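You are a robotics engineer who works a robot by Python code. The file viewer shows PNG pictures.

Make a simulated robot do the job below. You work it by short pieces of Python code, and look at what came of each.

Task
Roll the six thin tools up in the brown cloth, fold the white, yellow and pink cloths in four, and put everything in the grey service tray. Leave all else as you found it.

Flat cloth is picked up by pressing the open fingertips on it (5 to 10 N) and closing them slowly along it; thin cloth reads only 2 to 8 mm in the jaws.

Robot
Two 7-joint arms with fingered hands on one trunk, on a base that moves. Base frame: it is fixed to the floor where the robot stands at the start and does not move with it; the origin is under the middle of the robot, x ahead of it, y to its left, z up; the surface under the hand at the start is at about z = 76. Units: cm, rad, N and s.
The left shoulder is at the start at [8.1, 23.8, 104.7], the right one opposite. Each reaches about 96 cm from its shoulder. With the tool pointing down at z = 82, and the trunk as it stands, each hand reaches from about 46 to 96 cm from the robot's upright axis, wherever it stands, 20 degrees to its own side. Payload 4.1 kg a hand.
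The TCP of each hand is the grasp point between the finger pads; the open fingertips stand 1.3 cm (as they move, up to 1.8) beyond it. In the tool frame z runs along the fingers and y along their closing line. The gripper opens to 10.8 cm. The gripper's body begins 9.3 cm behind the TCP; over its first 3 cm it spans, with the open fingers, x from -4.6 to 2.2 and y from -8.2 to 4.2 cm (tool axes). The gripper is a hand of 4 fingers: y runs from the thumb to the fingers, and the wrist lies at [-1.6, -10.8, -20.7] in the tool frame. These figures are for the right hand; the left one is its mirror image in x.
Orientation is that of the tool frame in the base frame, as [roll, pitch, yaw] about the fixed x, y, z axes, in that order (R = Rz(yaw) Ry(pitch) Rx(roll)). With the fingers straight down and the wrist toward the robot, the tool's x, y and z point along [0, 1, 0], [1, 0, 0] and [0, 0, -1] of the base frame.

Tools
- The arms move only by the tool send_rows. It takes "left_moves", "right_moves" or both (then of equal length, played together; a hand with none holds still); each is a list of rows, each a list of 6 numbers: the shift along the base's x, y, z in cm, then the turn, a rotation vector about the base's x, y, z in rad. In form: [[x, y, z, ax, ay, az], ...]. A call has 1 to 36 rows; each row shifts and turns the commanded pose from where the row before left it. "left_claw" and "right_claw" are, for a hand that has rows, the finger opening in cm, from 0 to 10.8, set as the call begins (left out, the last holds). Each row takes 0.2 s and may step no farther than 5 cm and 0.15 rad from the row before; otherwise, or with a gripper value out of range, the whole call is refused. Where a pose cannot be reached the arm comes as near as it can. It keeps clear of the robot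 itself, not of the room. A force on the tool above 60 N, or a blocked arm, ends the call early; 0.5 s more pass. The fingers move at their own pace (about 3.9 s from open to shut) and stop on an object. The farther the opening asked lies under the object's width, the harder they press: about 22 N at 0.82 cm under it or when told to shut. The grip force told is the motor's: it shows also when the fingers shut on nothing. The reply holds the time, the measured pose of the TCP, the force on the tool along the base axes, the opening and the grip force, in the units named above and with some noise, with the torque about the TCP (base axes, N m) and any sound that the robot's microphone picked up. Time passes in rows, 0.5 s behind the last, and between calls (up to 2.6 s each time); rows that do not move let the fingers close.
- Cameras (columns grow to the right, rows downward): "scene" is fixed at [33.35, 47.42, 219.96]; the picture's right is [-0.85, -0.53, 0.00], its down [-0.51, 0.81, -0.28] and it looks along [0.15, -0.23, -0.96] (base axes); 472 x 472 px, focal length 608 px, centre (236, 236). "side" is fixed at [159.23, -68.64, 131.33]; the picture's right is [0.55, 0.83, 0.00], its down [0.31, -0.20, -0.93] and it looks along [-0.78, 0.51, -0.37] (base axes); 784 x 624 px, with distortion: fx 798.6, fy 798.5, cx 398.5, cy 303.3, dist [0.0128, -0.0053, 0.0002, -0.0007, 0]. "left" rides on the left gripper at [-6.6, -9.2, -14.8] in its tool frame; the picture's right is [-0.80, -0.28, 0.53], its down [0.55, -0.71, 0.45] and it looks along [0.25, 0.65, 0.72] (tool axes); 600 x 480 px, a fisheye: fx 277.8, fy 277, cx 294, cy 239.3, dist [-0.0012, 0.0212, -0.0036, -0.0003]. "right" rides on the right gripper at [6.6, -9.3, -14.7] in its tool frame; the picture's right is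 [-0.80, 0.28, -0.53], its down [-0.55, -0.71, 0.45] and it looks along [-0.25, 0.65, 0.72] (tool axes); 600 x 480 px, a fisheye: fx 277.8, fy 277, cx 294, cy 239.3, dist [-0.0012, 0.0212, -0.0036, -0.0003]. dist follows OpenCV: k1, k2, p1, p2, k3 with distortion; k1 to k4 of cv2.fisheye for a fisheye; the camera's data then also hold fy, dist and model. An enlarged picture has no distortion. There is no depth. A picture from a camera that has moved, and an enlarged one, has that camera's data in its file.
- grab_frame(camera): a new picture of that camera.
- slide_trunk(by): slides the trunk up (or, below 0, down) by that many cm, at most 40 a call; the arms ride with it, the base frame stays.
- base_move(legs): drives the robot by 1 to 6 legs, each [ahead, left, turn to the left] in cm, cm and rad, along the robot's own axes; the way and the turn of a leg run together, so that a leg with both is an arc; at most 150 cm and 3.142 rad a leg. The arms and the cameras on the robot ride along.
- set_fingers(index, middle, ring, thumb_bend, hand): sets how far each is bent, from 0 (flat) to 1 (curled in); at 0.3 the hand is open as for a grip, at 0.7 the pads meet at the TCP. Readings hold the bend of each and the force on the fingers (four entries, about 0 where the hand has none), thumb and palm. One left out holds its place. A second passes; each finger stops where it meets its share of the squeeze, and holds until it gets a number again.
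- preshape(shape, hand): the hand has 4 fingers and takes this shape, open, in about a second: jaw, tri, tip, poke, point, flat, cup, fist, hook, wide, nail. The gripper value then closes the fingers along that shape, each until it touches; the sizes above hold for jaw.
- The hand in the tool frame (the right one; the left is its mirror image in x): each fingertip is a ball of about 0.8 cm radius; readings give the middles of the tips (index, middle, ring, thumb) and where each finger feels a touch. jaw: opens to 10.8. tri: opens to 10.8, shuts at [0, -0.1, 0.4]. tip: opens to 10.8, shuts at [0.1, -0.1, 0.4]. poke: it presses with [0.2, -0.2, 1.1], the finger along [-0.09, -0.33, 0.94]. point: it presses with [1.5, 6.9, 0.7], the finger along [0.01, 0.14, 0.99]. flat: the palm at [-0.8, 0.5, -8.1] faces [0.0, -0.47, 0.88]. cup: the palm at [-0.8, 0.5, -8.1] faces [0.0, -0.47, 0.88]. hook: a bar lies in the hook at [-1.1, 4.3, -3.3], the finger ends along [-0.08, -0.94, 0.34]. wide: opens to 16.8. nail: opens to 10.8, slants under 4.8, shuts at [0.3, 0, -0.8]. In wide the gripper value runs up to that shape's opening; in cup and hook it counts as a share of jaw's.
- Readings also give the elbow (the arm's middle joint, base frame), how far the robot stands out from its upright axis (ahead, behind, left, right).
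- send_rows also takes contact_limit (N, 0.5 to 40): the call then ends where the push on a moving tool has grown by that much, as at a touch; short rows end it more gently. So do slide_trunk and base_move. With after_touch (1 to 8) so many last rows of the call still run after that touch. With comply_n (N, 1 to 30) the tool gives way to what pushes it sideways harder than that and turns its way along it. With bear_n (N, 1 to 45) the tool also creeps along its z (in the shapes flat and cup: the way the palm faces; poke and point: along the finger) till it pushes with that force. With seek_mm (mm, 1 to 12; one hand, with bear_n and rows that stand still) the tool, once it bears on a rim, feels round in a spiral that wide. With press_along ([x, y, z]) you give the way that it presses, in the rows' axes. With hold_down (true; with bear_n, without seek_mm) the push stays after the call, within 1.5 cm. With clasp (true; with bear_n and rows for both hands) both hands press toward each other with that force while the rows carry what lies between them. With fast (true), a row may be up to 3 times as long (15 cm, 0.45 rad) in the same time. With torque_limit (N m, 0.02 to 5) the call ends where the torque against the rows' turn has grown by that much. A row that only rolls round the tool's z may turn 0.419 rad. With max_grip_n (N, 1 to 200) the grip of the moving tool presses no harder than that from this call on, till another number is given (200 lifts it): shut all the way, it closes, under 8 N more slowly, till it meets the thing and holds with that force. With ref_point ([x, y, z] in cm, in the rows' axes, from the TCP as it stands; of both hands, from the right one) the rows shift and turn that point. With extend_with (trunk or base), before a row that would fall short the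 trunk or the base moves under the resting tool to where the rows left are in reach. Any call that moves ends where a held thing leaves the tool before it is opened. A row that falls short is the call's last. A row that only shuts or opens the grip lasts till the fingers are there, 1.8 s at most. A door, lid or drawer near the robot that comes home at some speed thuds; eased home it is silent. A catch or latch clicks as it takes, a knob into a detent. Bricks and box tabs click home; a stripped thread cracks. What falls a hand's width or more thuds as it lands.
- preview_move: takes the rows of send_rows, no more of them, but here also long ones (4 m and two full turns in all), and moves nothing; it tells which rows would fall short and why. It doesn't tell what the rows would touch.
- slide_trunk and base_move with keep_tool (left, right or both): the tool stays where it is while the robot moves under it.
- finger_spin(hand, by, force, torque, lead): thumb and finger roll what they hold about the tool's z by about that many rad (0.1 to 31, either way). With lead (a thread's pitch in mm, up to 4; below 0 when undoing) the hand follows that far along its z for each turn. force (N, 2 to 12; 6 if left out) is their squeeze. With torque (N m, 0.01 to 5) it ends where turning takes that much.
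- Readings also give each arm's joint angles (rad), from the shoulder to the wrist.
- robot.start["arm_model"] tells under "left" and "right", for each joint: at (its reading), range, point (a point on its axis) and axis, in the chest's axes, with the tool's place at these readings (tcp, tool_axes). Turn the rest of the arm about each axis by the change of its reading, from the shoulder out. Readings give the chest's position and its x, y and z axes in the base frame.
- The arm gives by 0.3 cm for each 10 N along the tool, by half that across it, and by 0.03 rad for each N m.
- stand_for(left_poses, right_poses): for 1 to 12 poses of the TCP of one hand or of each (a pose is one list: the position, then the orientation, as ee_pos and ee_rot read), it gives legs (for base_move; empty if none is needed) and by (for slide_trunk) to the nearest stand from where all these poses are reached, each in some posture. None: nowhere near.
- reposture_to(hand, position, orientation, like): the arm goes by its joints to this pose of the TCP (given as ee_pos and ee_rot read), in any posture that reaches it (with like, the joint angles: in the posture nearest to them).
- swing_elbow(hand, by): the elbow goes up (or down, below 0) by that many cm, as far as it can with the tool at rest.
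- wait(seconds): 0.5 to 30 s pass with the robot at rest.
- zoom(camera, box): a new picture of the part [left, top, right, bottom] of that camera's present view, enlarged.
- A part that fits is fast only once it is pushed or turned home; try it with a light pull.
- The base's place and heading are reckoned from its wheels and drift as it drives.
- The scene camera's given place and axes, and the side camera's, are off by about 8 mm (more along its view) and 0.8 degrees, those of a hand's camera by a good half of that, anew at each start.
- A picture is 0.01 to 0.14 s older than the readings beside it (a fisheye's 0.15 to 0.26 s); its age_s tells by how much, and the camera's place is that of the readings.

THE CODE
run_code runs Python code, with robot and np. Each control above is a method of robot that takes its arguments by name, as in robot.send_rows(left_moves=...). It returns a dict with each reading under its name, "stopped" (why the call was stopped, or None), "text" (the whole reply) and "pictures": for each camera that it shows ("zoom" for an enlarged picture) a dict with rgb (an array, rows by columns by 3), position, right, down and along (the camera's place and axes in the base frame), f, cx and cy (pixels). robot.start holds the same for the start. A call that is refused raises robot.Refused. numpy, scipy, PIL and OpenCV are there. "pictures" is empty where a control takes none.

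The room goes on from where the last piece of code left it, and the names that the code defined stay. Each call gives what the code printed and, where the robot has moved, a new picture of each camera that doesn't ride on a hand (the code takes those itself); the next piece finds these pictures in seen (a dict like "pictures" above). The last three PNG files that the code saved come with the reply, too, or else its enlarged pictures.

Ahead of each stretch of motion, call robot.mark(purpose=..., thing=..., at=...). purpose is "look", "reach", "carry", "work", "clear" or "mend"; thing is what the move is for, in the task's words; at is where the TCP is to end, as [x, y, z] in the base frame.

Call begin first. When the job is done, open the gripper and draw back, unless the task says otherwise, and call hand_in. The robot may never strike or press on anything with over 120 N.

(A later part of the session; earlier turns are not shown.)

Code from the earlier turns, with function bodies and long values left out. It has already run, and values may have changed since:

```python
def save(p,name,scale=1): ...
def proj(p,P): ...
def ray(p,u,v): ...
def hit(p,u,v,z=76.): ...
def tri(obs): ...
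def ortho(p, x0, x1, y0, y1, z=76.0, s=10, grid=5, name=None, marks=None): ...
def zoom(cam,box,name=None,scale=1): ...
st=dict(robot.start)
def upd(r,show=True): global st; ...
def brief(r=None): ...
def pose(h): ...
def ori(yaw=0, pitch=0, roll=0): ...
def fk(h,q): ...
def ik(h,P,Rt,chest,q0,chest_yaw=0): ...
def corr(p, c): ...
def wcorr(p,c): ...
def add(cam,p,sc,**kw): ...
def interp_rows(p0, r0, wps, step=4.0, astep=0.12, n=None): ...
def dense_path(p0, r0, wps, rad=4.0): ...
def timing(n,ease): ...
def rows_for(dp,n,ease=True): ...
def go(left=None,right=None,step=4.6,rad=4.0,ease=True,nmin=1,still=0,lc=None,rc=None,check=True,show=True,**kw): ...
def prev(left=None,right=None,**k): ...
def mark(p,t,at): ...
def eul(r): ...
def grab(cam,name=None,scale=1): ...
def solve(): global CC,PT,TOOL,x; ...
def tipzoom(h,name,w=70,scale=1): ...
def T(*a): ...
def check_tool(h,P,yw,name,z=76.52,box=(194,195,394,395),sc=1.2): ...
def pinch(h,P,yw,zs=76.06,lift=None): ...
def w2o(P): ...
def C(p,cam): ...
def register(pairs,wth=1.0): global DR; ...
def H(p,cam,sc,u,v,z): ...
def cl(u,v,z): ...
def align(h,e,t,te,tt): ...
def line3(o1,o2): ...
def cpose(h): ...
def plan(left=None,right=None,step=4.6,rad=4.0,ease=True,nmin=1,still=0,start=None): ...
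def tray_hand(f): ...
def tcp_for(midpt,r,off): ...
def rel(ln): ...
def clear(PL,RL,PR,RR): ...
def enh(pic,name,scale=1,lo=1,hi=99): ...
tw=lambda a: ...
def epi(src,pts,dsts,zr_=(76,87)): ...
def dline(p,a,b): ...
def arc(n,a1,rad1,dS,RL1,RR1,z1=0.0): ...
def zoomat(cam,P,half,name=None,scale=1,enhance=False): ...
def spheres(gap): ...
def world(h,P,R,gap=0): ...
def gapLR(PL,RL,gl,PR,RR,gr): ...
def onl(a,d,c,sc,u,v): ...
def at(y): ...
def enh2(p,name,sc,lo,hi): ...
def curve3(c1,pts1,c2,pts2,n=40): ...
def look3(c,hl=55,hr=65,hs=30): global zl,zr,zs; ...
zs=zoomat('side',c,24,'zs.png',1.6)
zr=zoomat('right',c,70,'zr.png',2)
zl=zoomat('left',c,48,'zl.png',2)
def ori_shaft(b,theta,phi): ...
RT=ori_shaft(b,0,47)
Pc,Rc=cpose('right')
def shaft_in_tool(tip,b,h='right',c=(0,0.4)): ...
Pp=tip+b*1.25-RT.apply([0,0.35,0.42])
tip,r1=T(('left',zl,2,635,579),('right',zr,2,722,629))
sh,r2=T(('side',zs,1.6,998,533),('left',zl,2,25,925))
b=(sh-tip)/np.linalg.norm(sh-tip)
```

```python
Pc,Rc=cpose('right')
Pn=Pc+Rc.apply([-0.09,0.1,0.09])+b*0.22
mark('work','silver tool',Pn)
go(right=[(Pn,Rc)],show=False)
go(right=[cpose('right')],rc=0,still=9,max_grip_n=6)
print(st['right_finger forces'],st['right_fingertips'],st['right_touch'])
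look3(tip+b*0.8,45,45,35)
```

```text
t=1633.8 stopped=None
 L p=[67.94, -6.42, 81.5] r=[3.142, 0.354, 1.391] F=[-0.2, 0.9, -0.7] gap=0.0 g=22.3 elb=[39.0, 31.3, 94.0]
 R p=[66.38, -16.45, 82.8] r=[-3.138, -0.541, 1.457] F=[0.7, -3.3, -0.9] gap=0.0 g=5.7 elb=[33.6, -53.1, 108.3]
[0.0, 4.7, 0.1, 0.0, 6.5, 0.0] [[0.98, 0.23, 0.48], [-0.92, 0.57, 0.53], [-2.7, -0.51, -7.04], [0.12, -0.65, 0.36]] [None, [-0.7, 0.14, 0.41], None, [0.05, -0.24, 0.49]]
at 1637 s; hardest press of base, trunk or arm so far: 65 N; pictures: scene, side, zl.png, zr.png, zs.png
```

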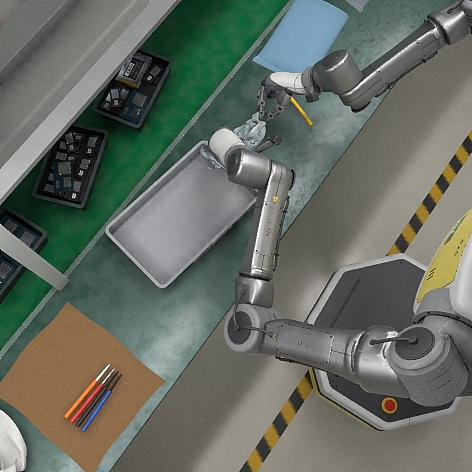

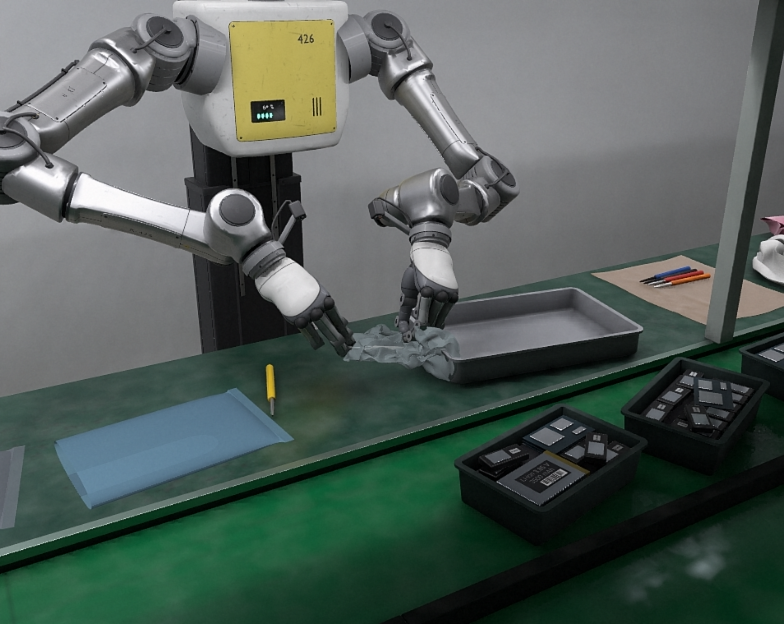

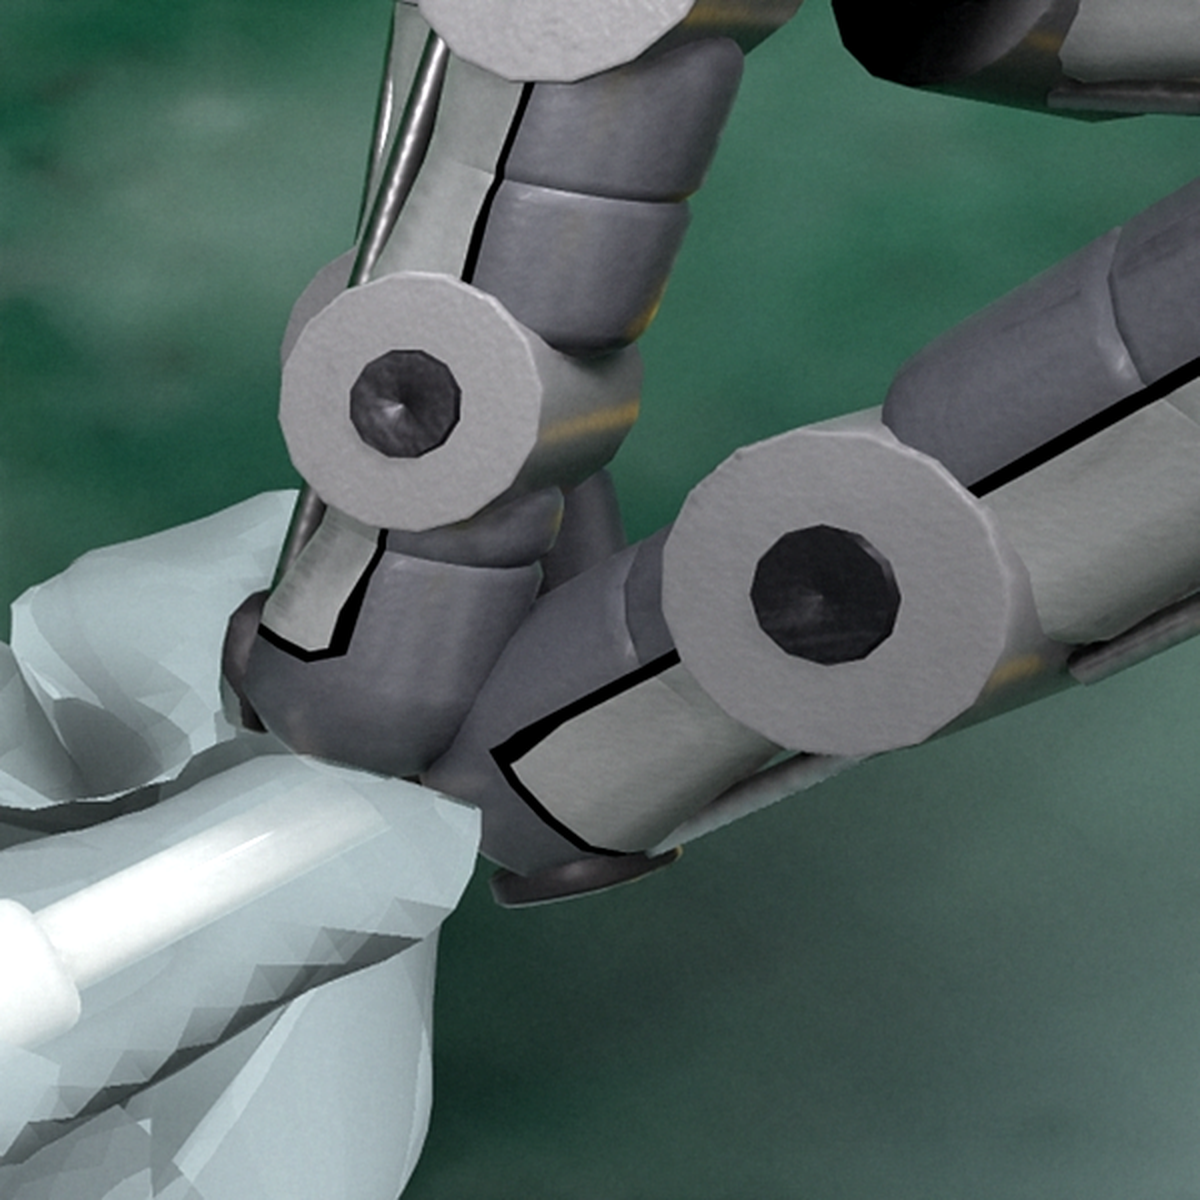

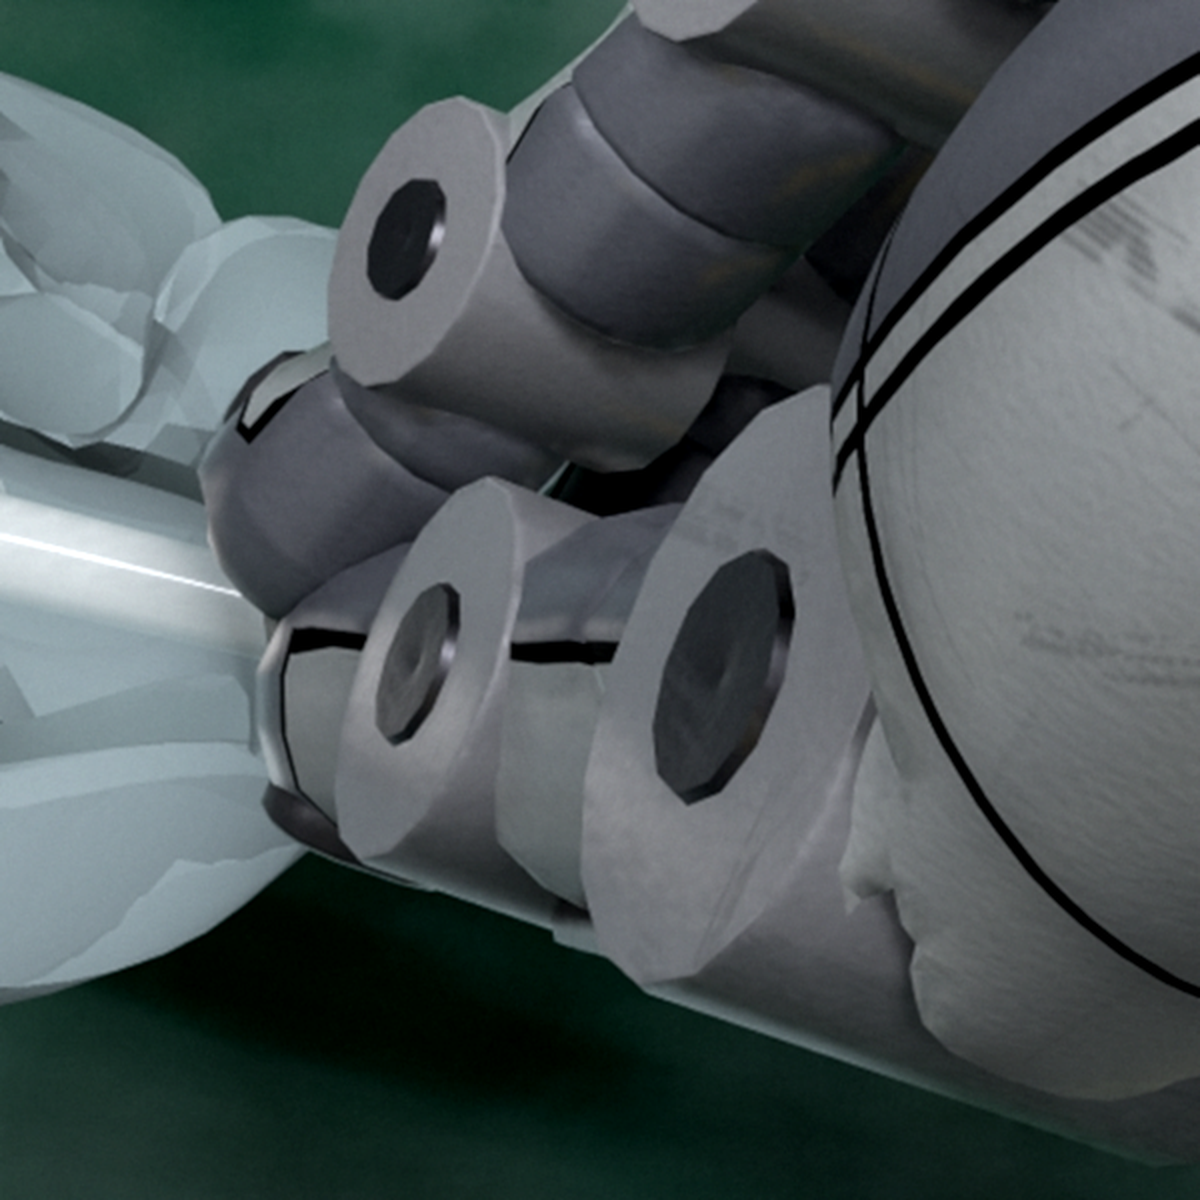

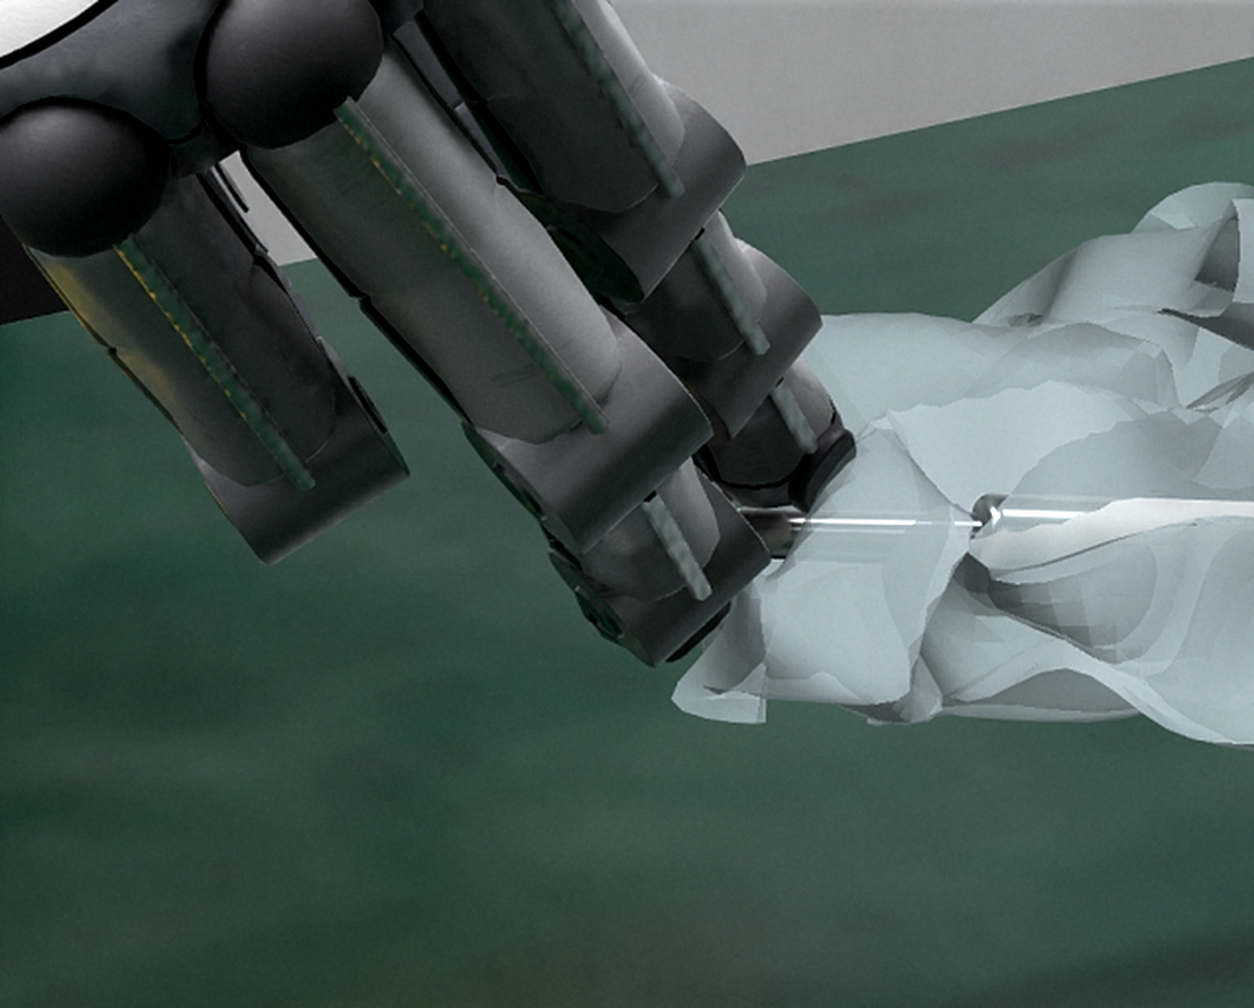

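```python
Pc,Rc=cpose('right')
Pn=Pc-b*2.4+[0,0,-0.35]
mark('work','silver tool',Pn)
go(right=[(Pn,Rc)],step=0.3,still=1)
print(st['right_finger forces'],st['right_fingertips'],st['right_touch'])
look3(tip+b*1.0,65,65,45)
```

```text
t=1639.5 stopped=None
 L p=[67.93, -6.44, 81.49] r=[-3.142, 0.353, 1.391] F=[-0.4, -0.3, -0.6] gap=0.0 g=22.0 elb=[39.0, 31.3, 94.0]
 R p=[66.03, -18.81, 82.91] r=[-3.138, -0.541, 1.457] F=[1.6, -0.7, -1.5] gap=0.0 g=2.7 elb=[32.3, -54.4, 109.1]
[0.0, 3.0, 0.1, 0.0, 0.1, 0.0] [[0.84, 0.03, 0.38], [-0.9, 0.41, 0.64], [-2.7, -0.63, -6.61], [0.15, -0.86, 0.39]] [None, [-0.67, -0.04, 0.45], None, None]
at 1642 s; hardest press of base, trunk or arm so far: 65 N; pictures: scene, side, zl.png, zr.png, zs.png
```

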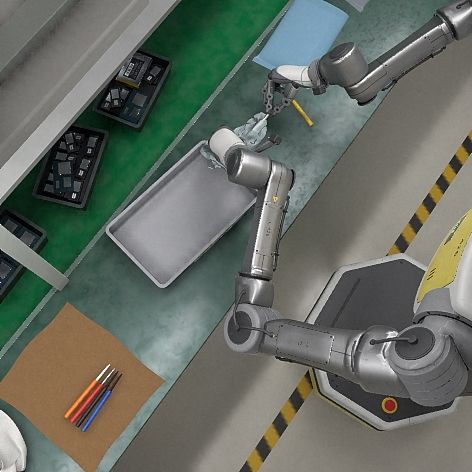

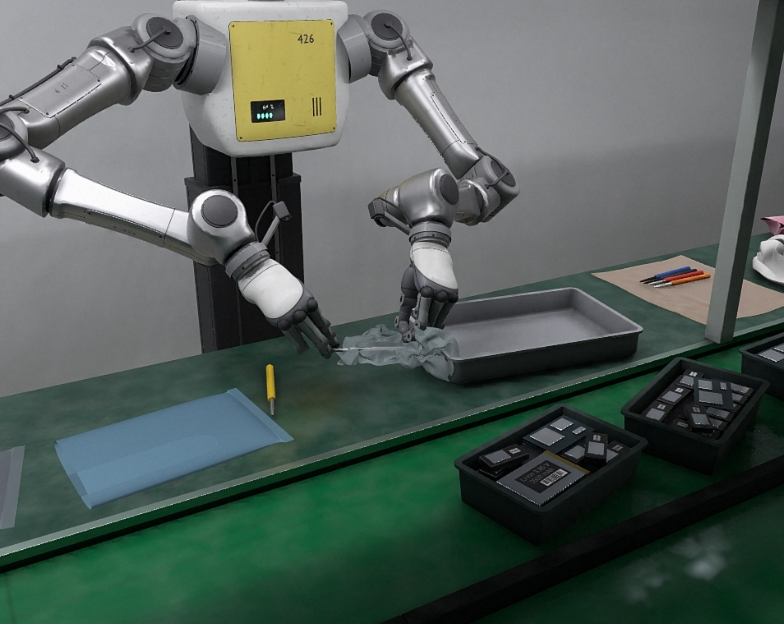

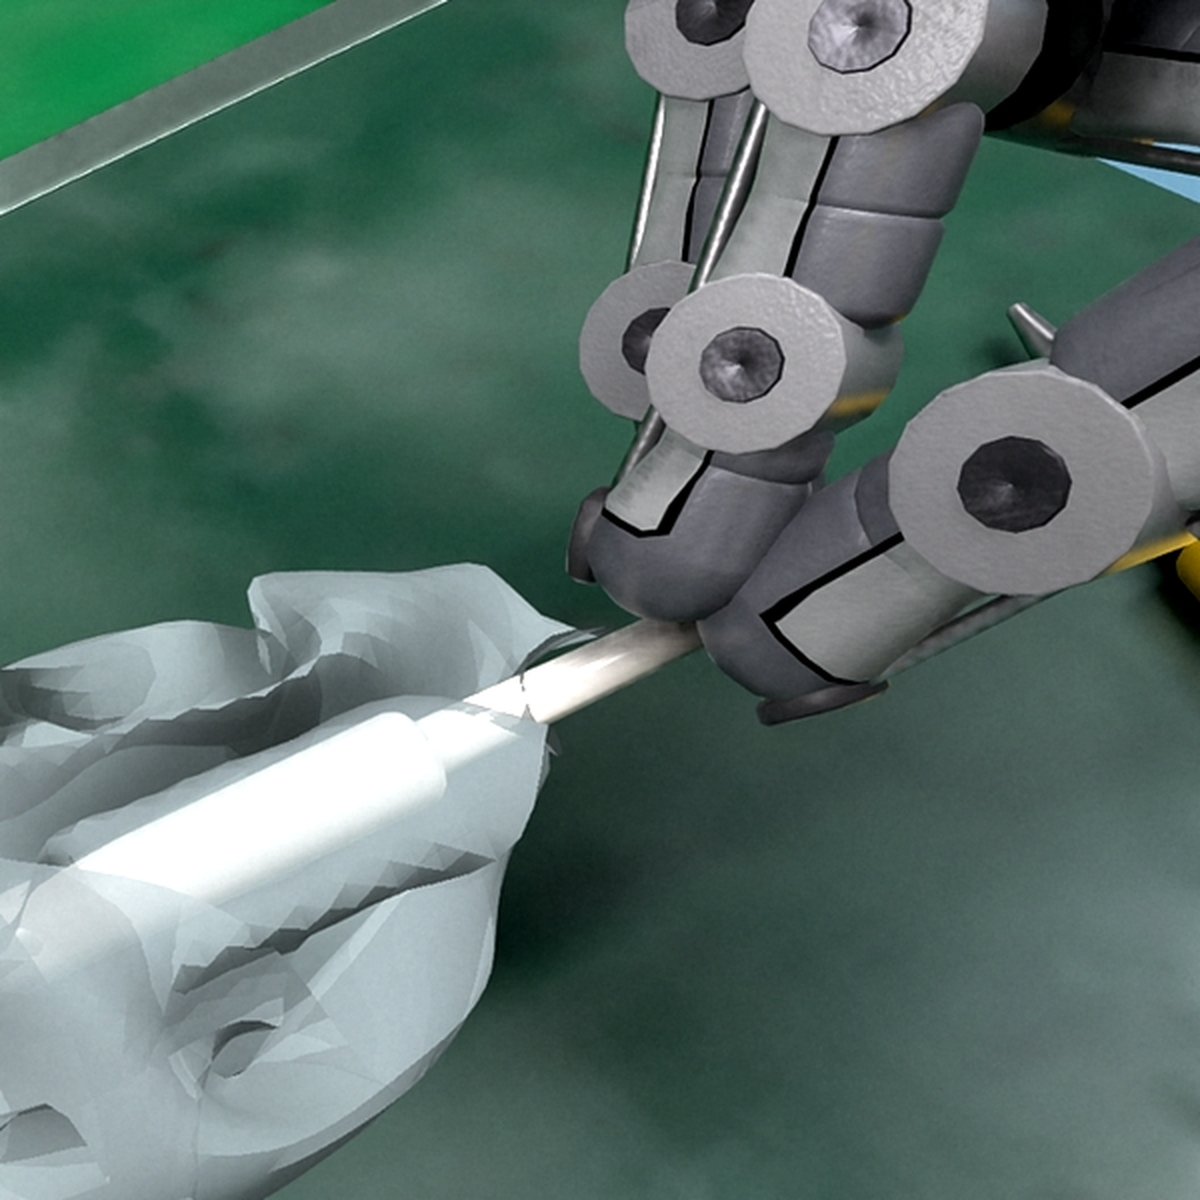

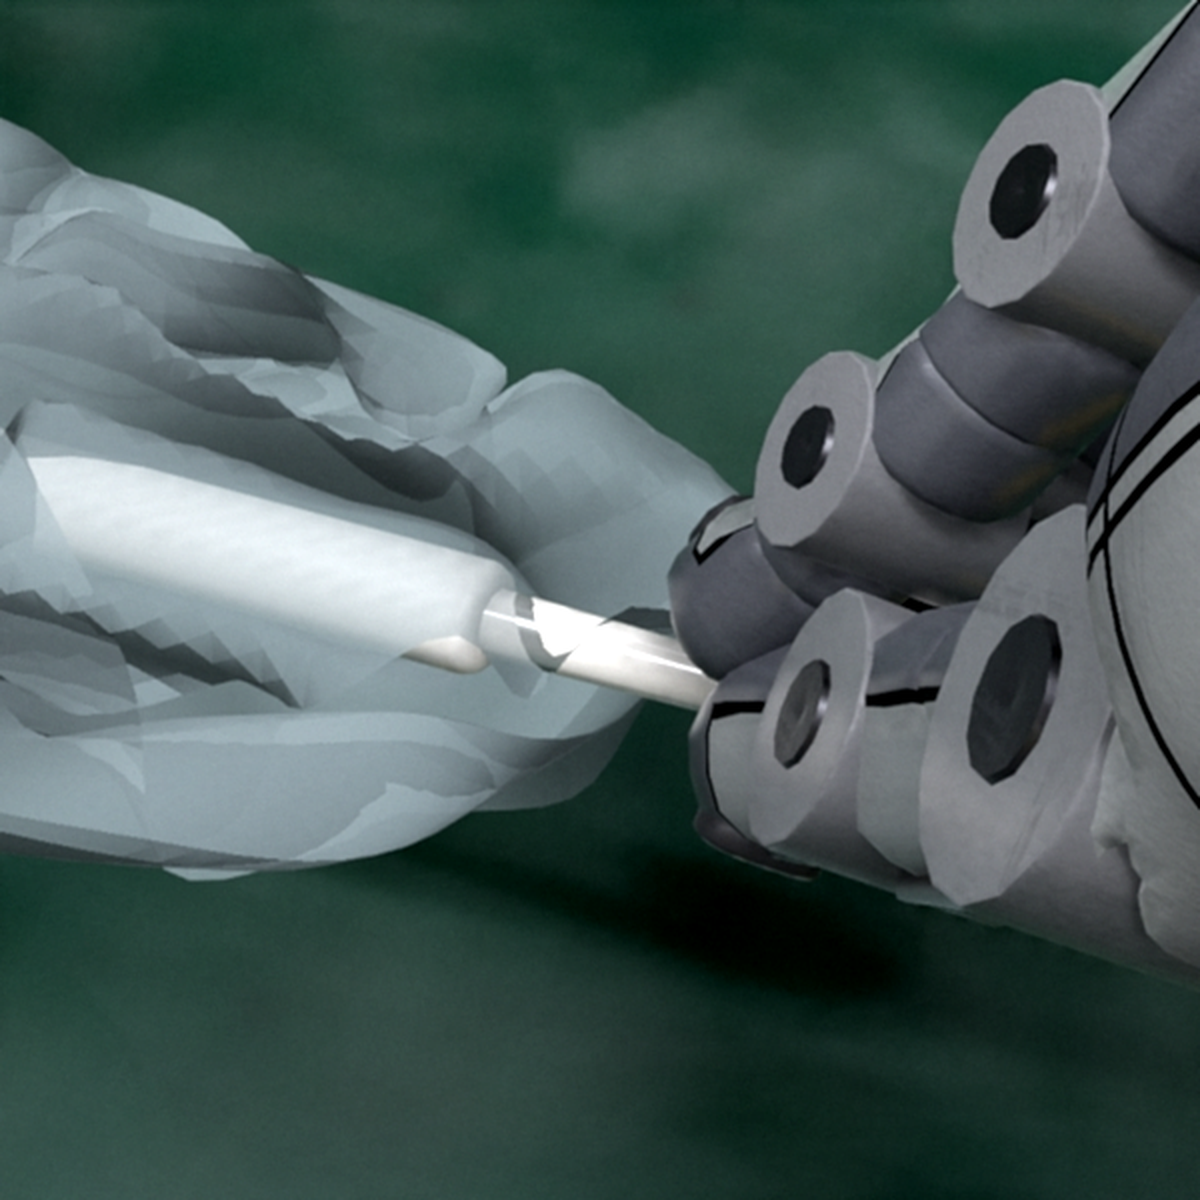

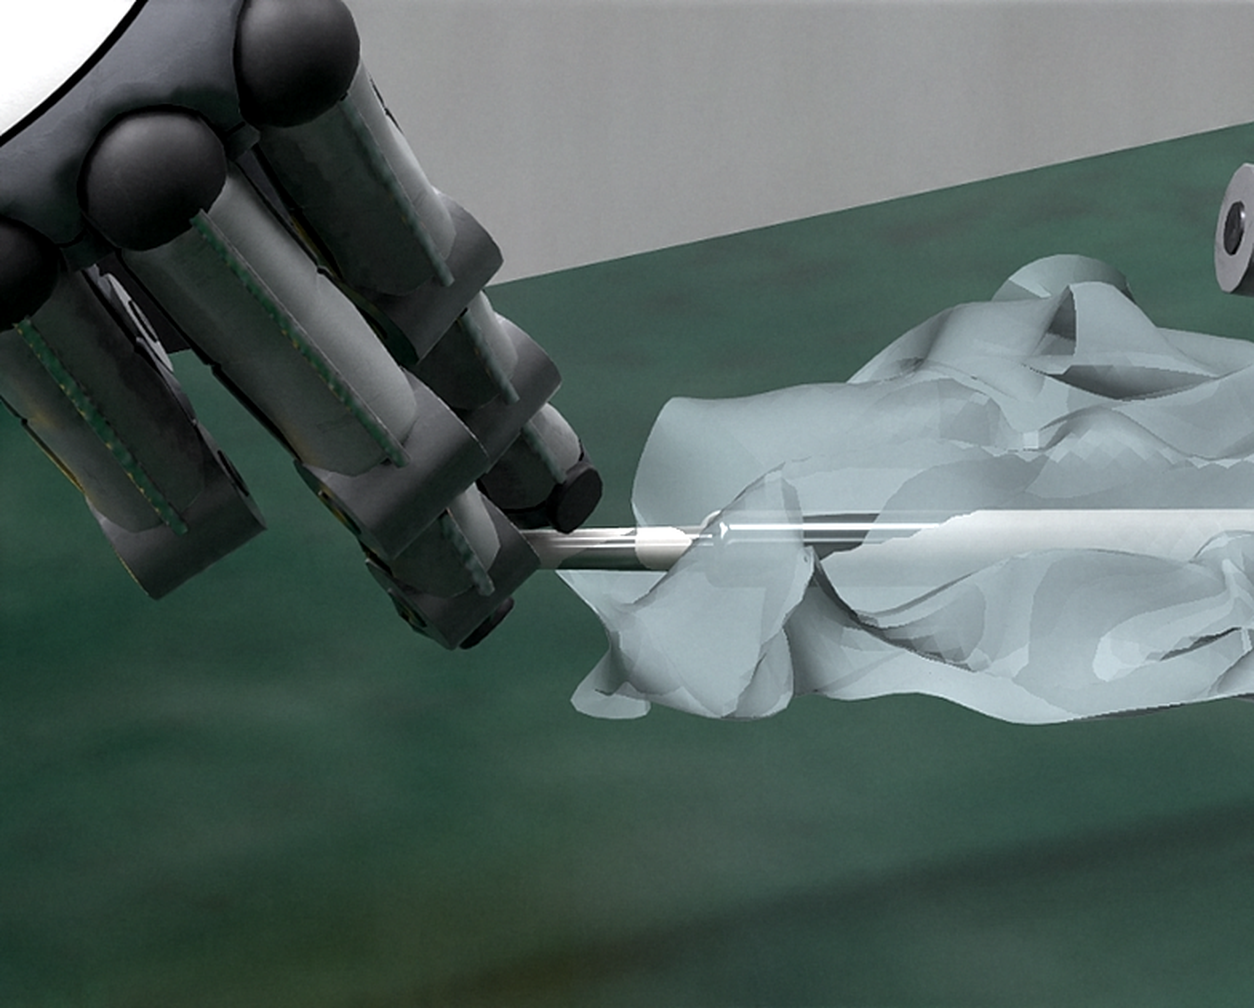

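```python
sh,r2=T(('side',zs,1.6,717,540),('left',zl,2,430,750),('right',zr,2,495,620)); print(sh,r2)
Pc,Rc=cpose('right')
Pn=Pc-b*2.6+[0,0,-0.8]
mark('work','silver tool',Pn)
go(right=[(Pc+[0,-0.4,-0.35],Rc),(Pn,Rc)],step=0.3,still=1)
print(st['right_finger forces'],st['right_fingertips'],st['right_touch'])
look3(tip-b*0.5,75,75,50)
```

```text
[ 66.35 -15.41  81.54] [0.16 0.11 0.05]
t=1645.2 stopped=None
 L p=[67.93, -6.43, 81.51] r=[3.14, 0.353, 1.39] F=[-0.1, 0.4, -0.4] gap=0.0 g=22.7 elb=[39.0, 31.3, 94.0]
 R p=[65.6, -21.31, 82.67] r=[-3.138, -0.541, 1.455] F=[2.1, -0.9, -2.1] gap=0.0 g=3.1 elb=[30.9, -55.5, 110.2]
[0.0, 0.0, 0.0, 0.0, 0.0, 0.0] [[0.78, 0.0, 0.45], [-0.88, 0.43, 0.44], [-2.73, -0.79, -6.24], [0.08, -0.68, 0.4]] [None, [-0.67, -0.04, 0.45], None, None]
at 1648 s; hardest press of base, trunk or arm so far: 65 N; pictures: scene, side, zl.png, zr.png, zs.png
```

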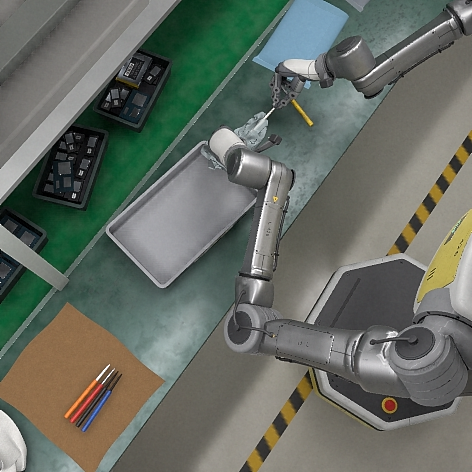

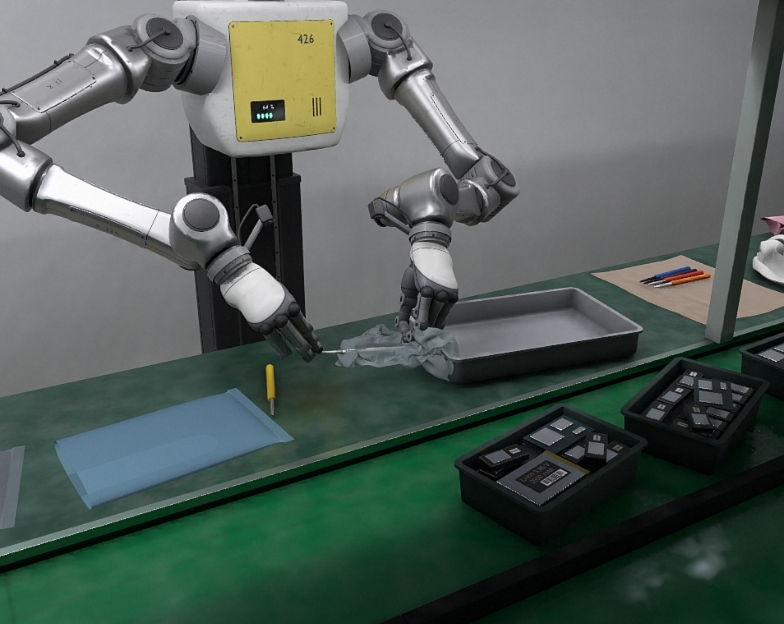

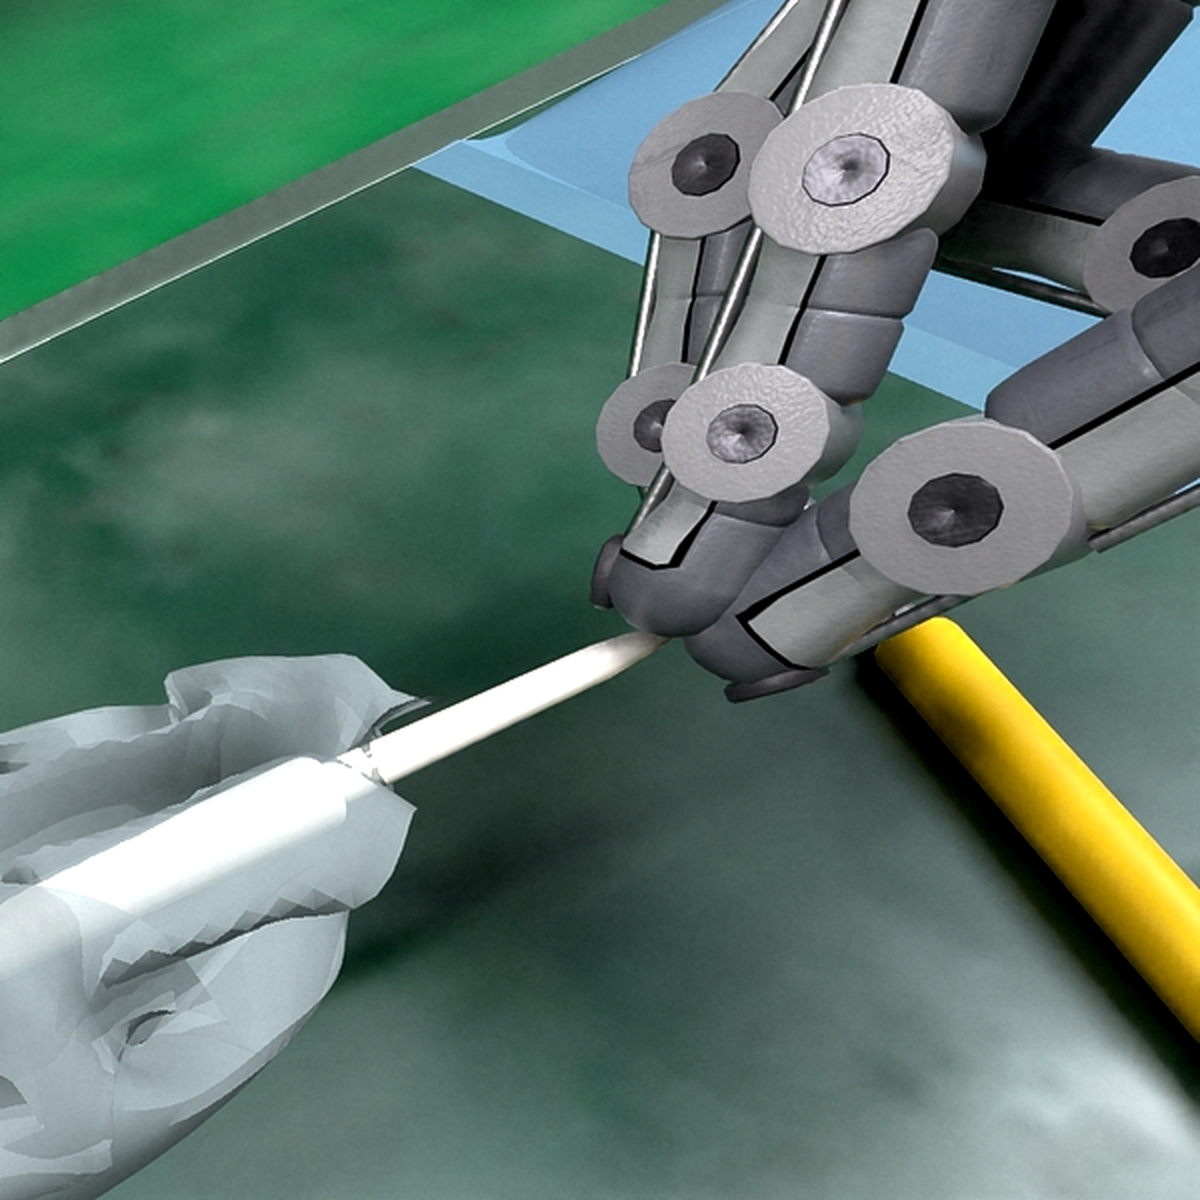

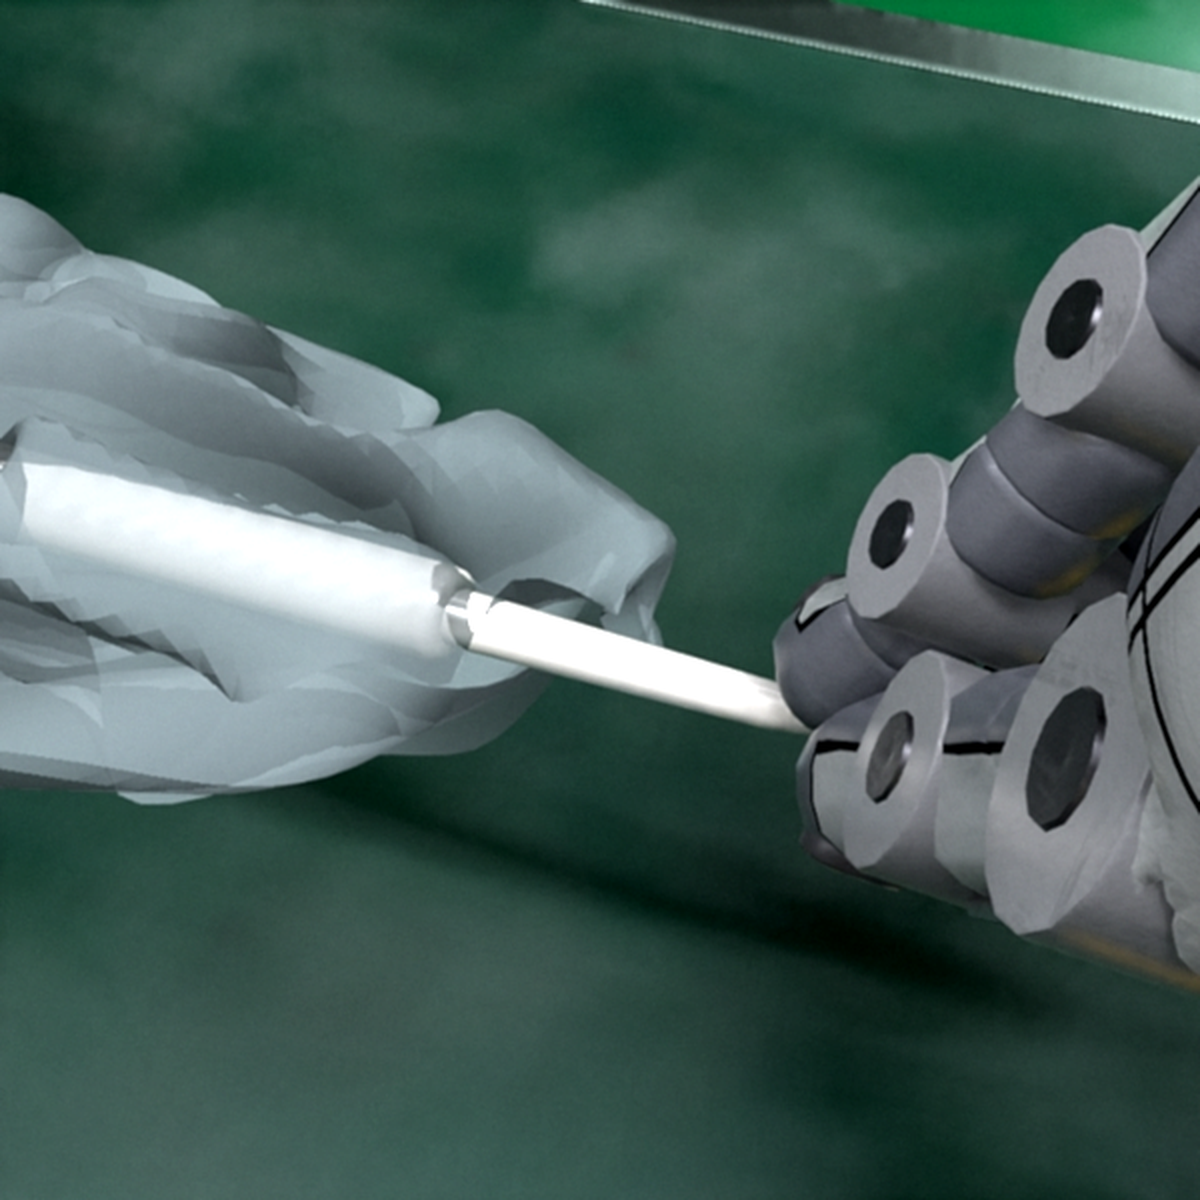

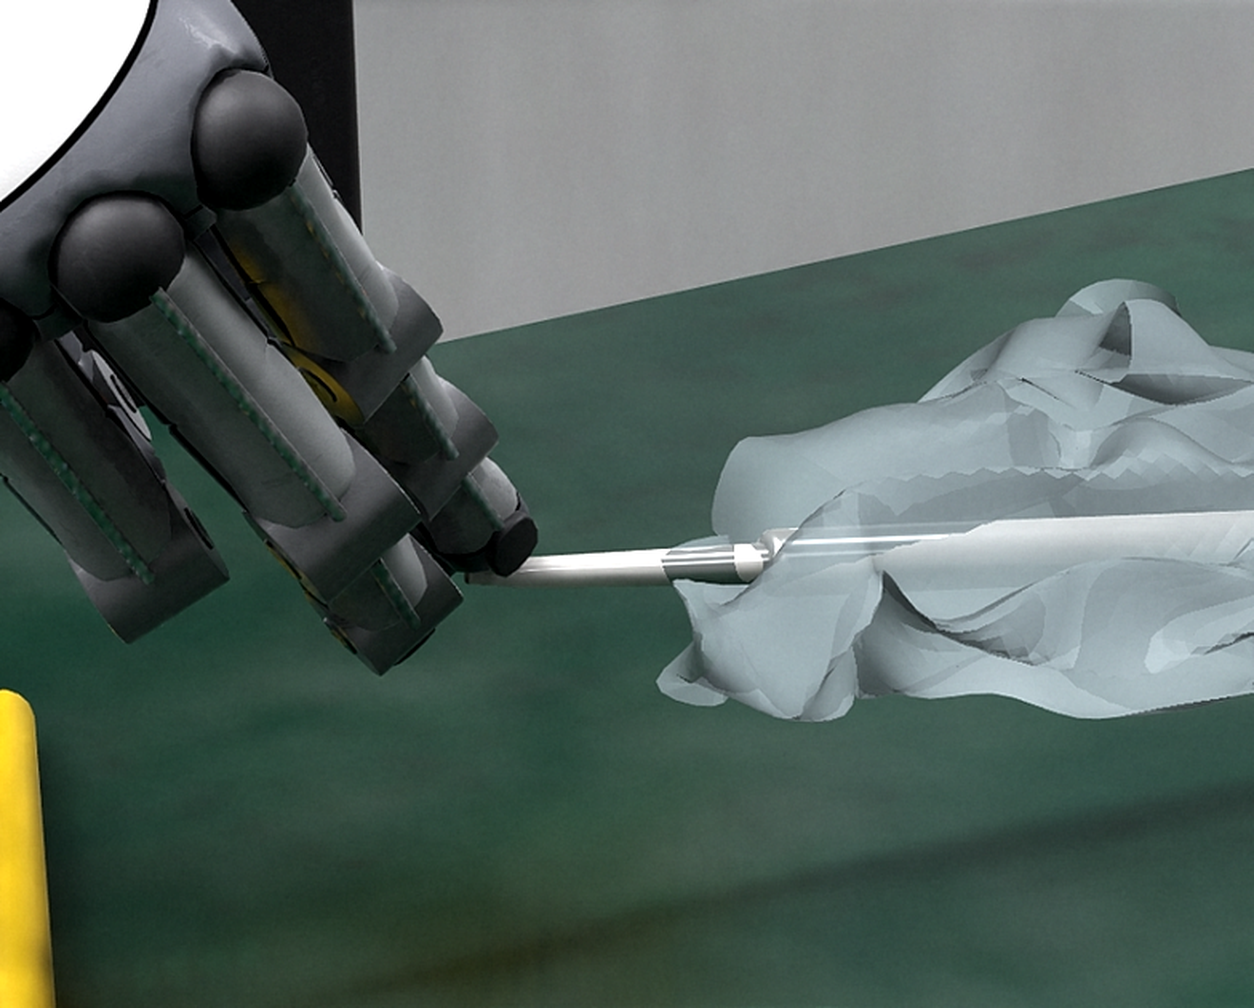

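```python
sh,r2=T(('side',zs,1.6,766,556),('left',zl,2,335,788),('right',zr,2,457,615)); print(sh,r2)
a,d=line3(('left',zl,2,(335,788),(660,640)),('side',zs,1.6,(766,560),(468,579)))
b=d*np.sign(d[1]); tip=sh-b*4.6; print(b,tip)
look3(sh,26,26,20)
```

```text
[ 66.28 -16.03  81.37] [0.11 0.09 0.02]
plane angle 87.0
[ 0.16477636  0.97992837 -0.11220134] [ 65.52202875 -20.5376705   81.88612618]
at 1653 s; hardest press of base, trunk or arm so far: 65 N; pictures: zl.png, zr.png, zs.png
```

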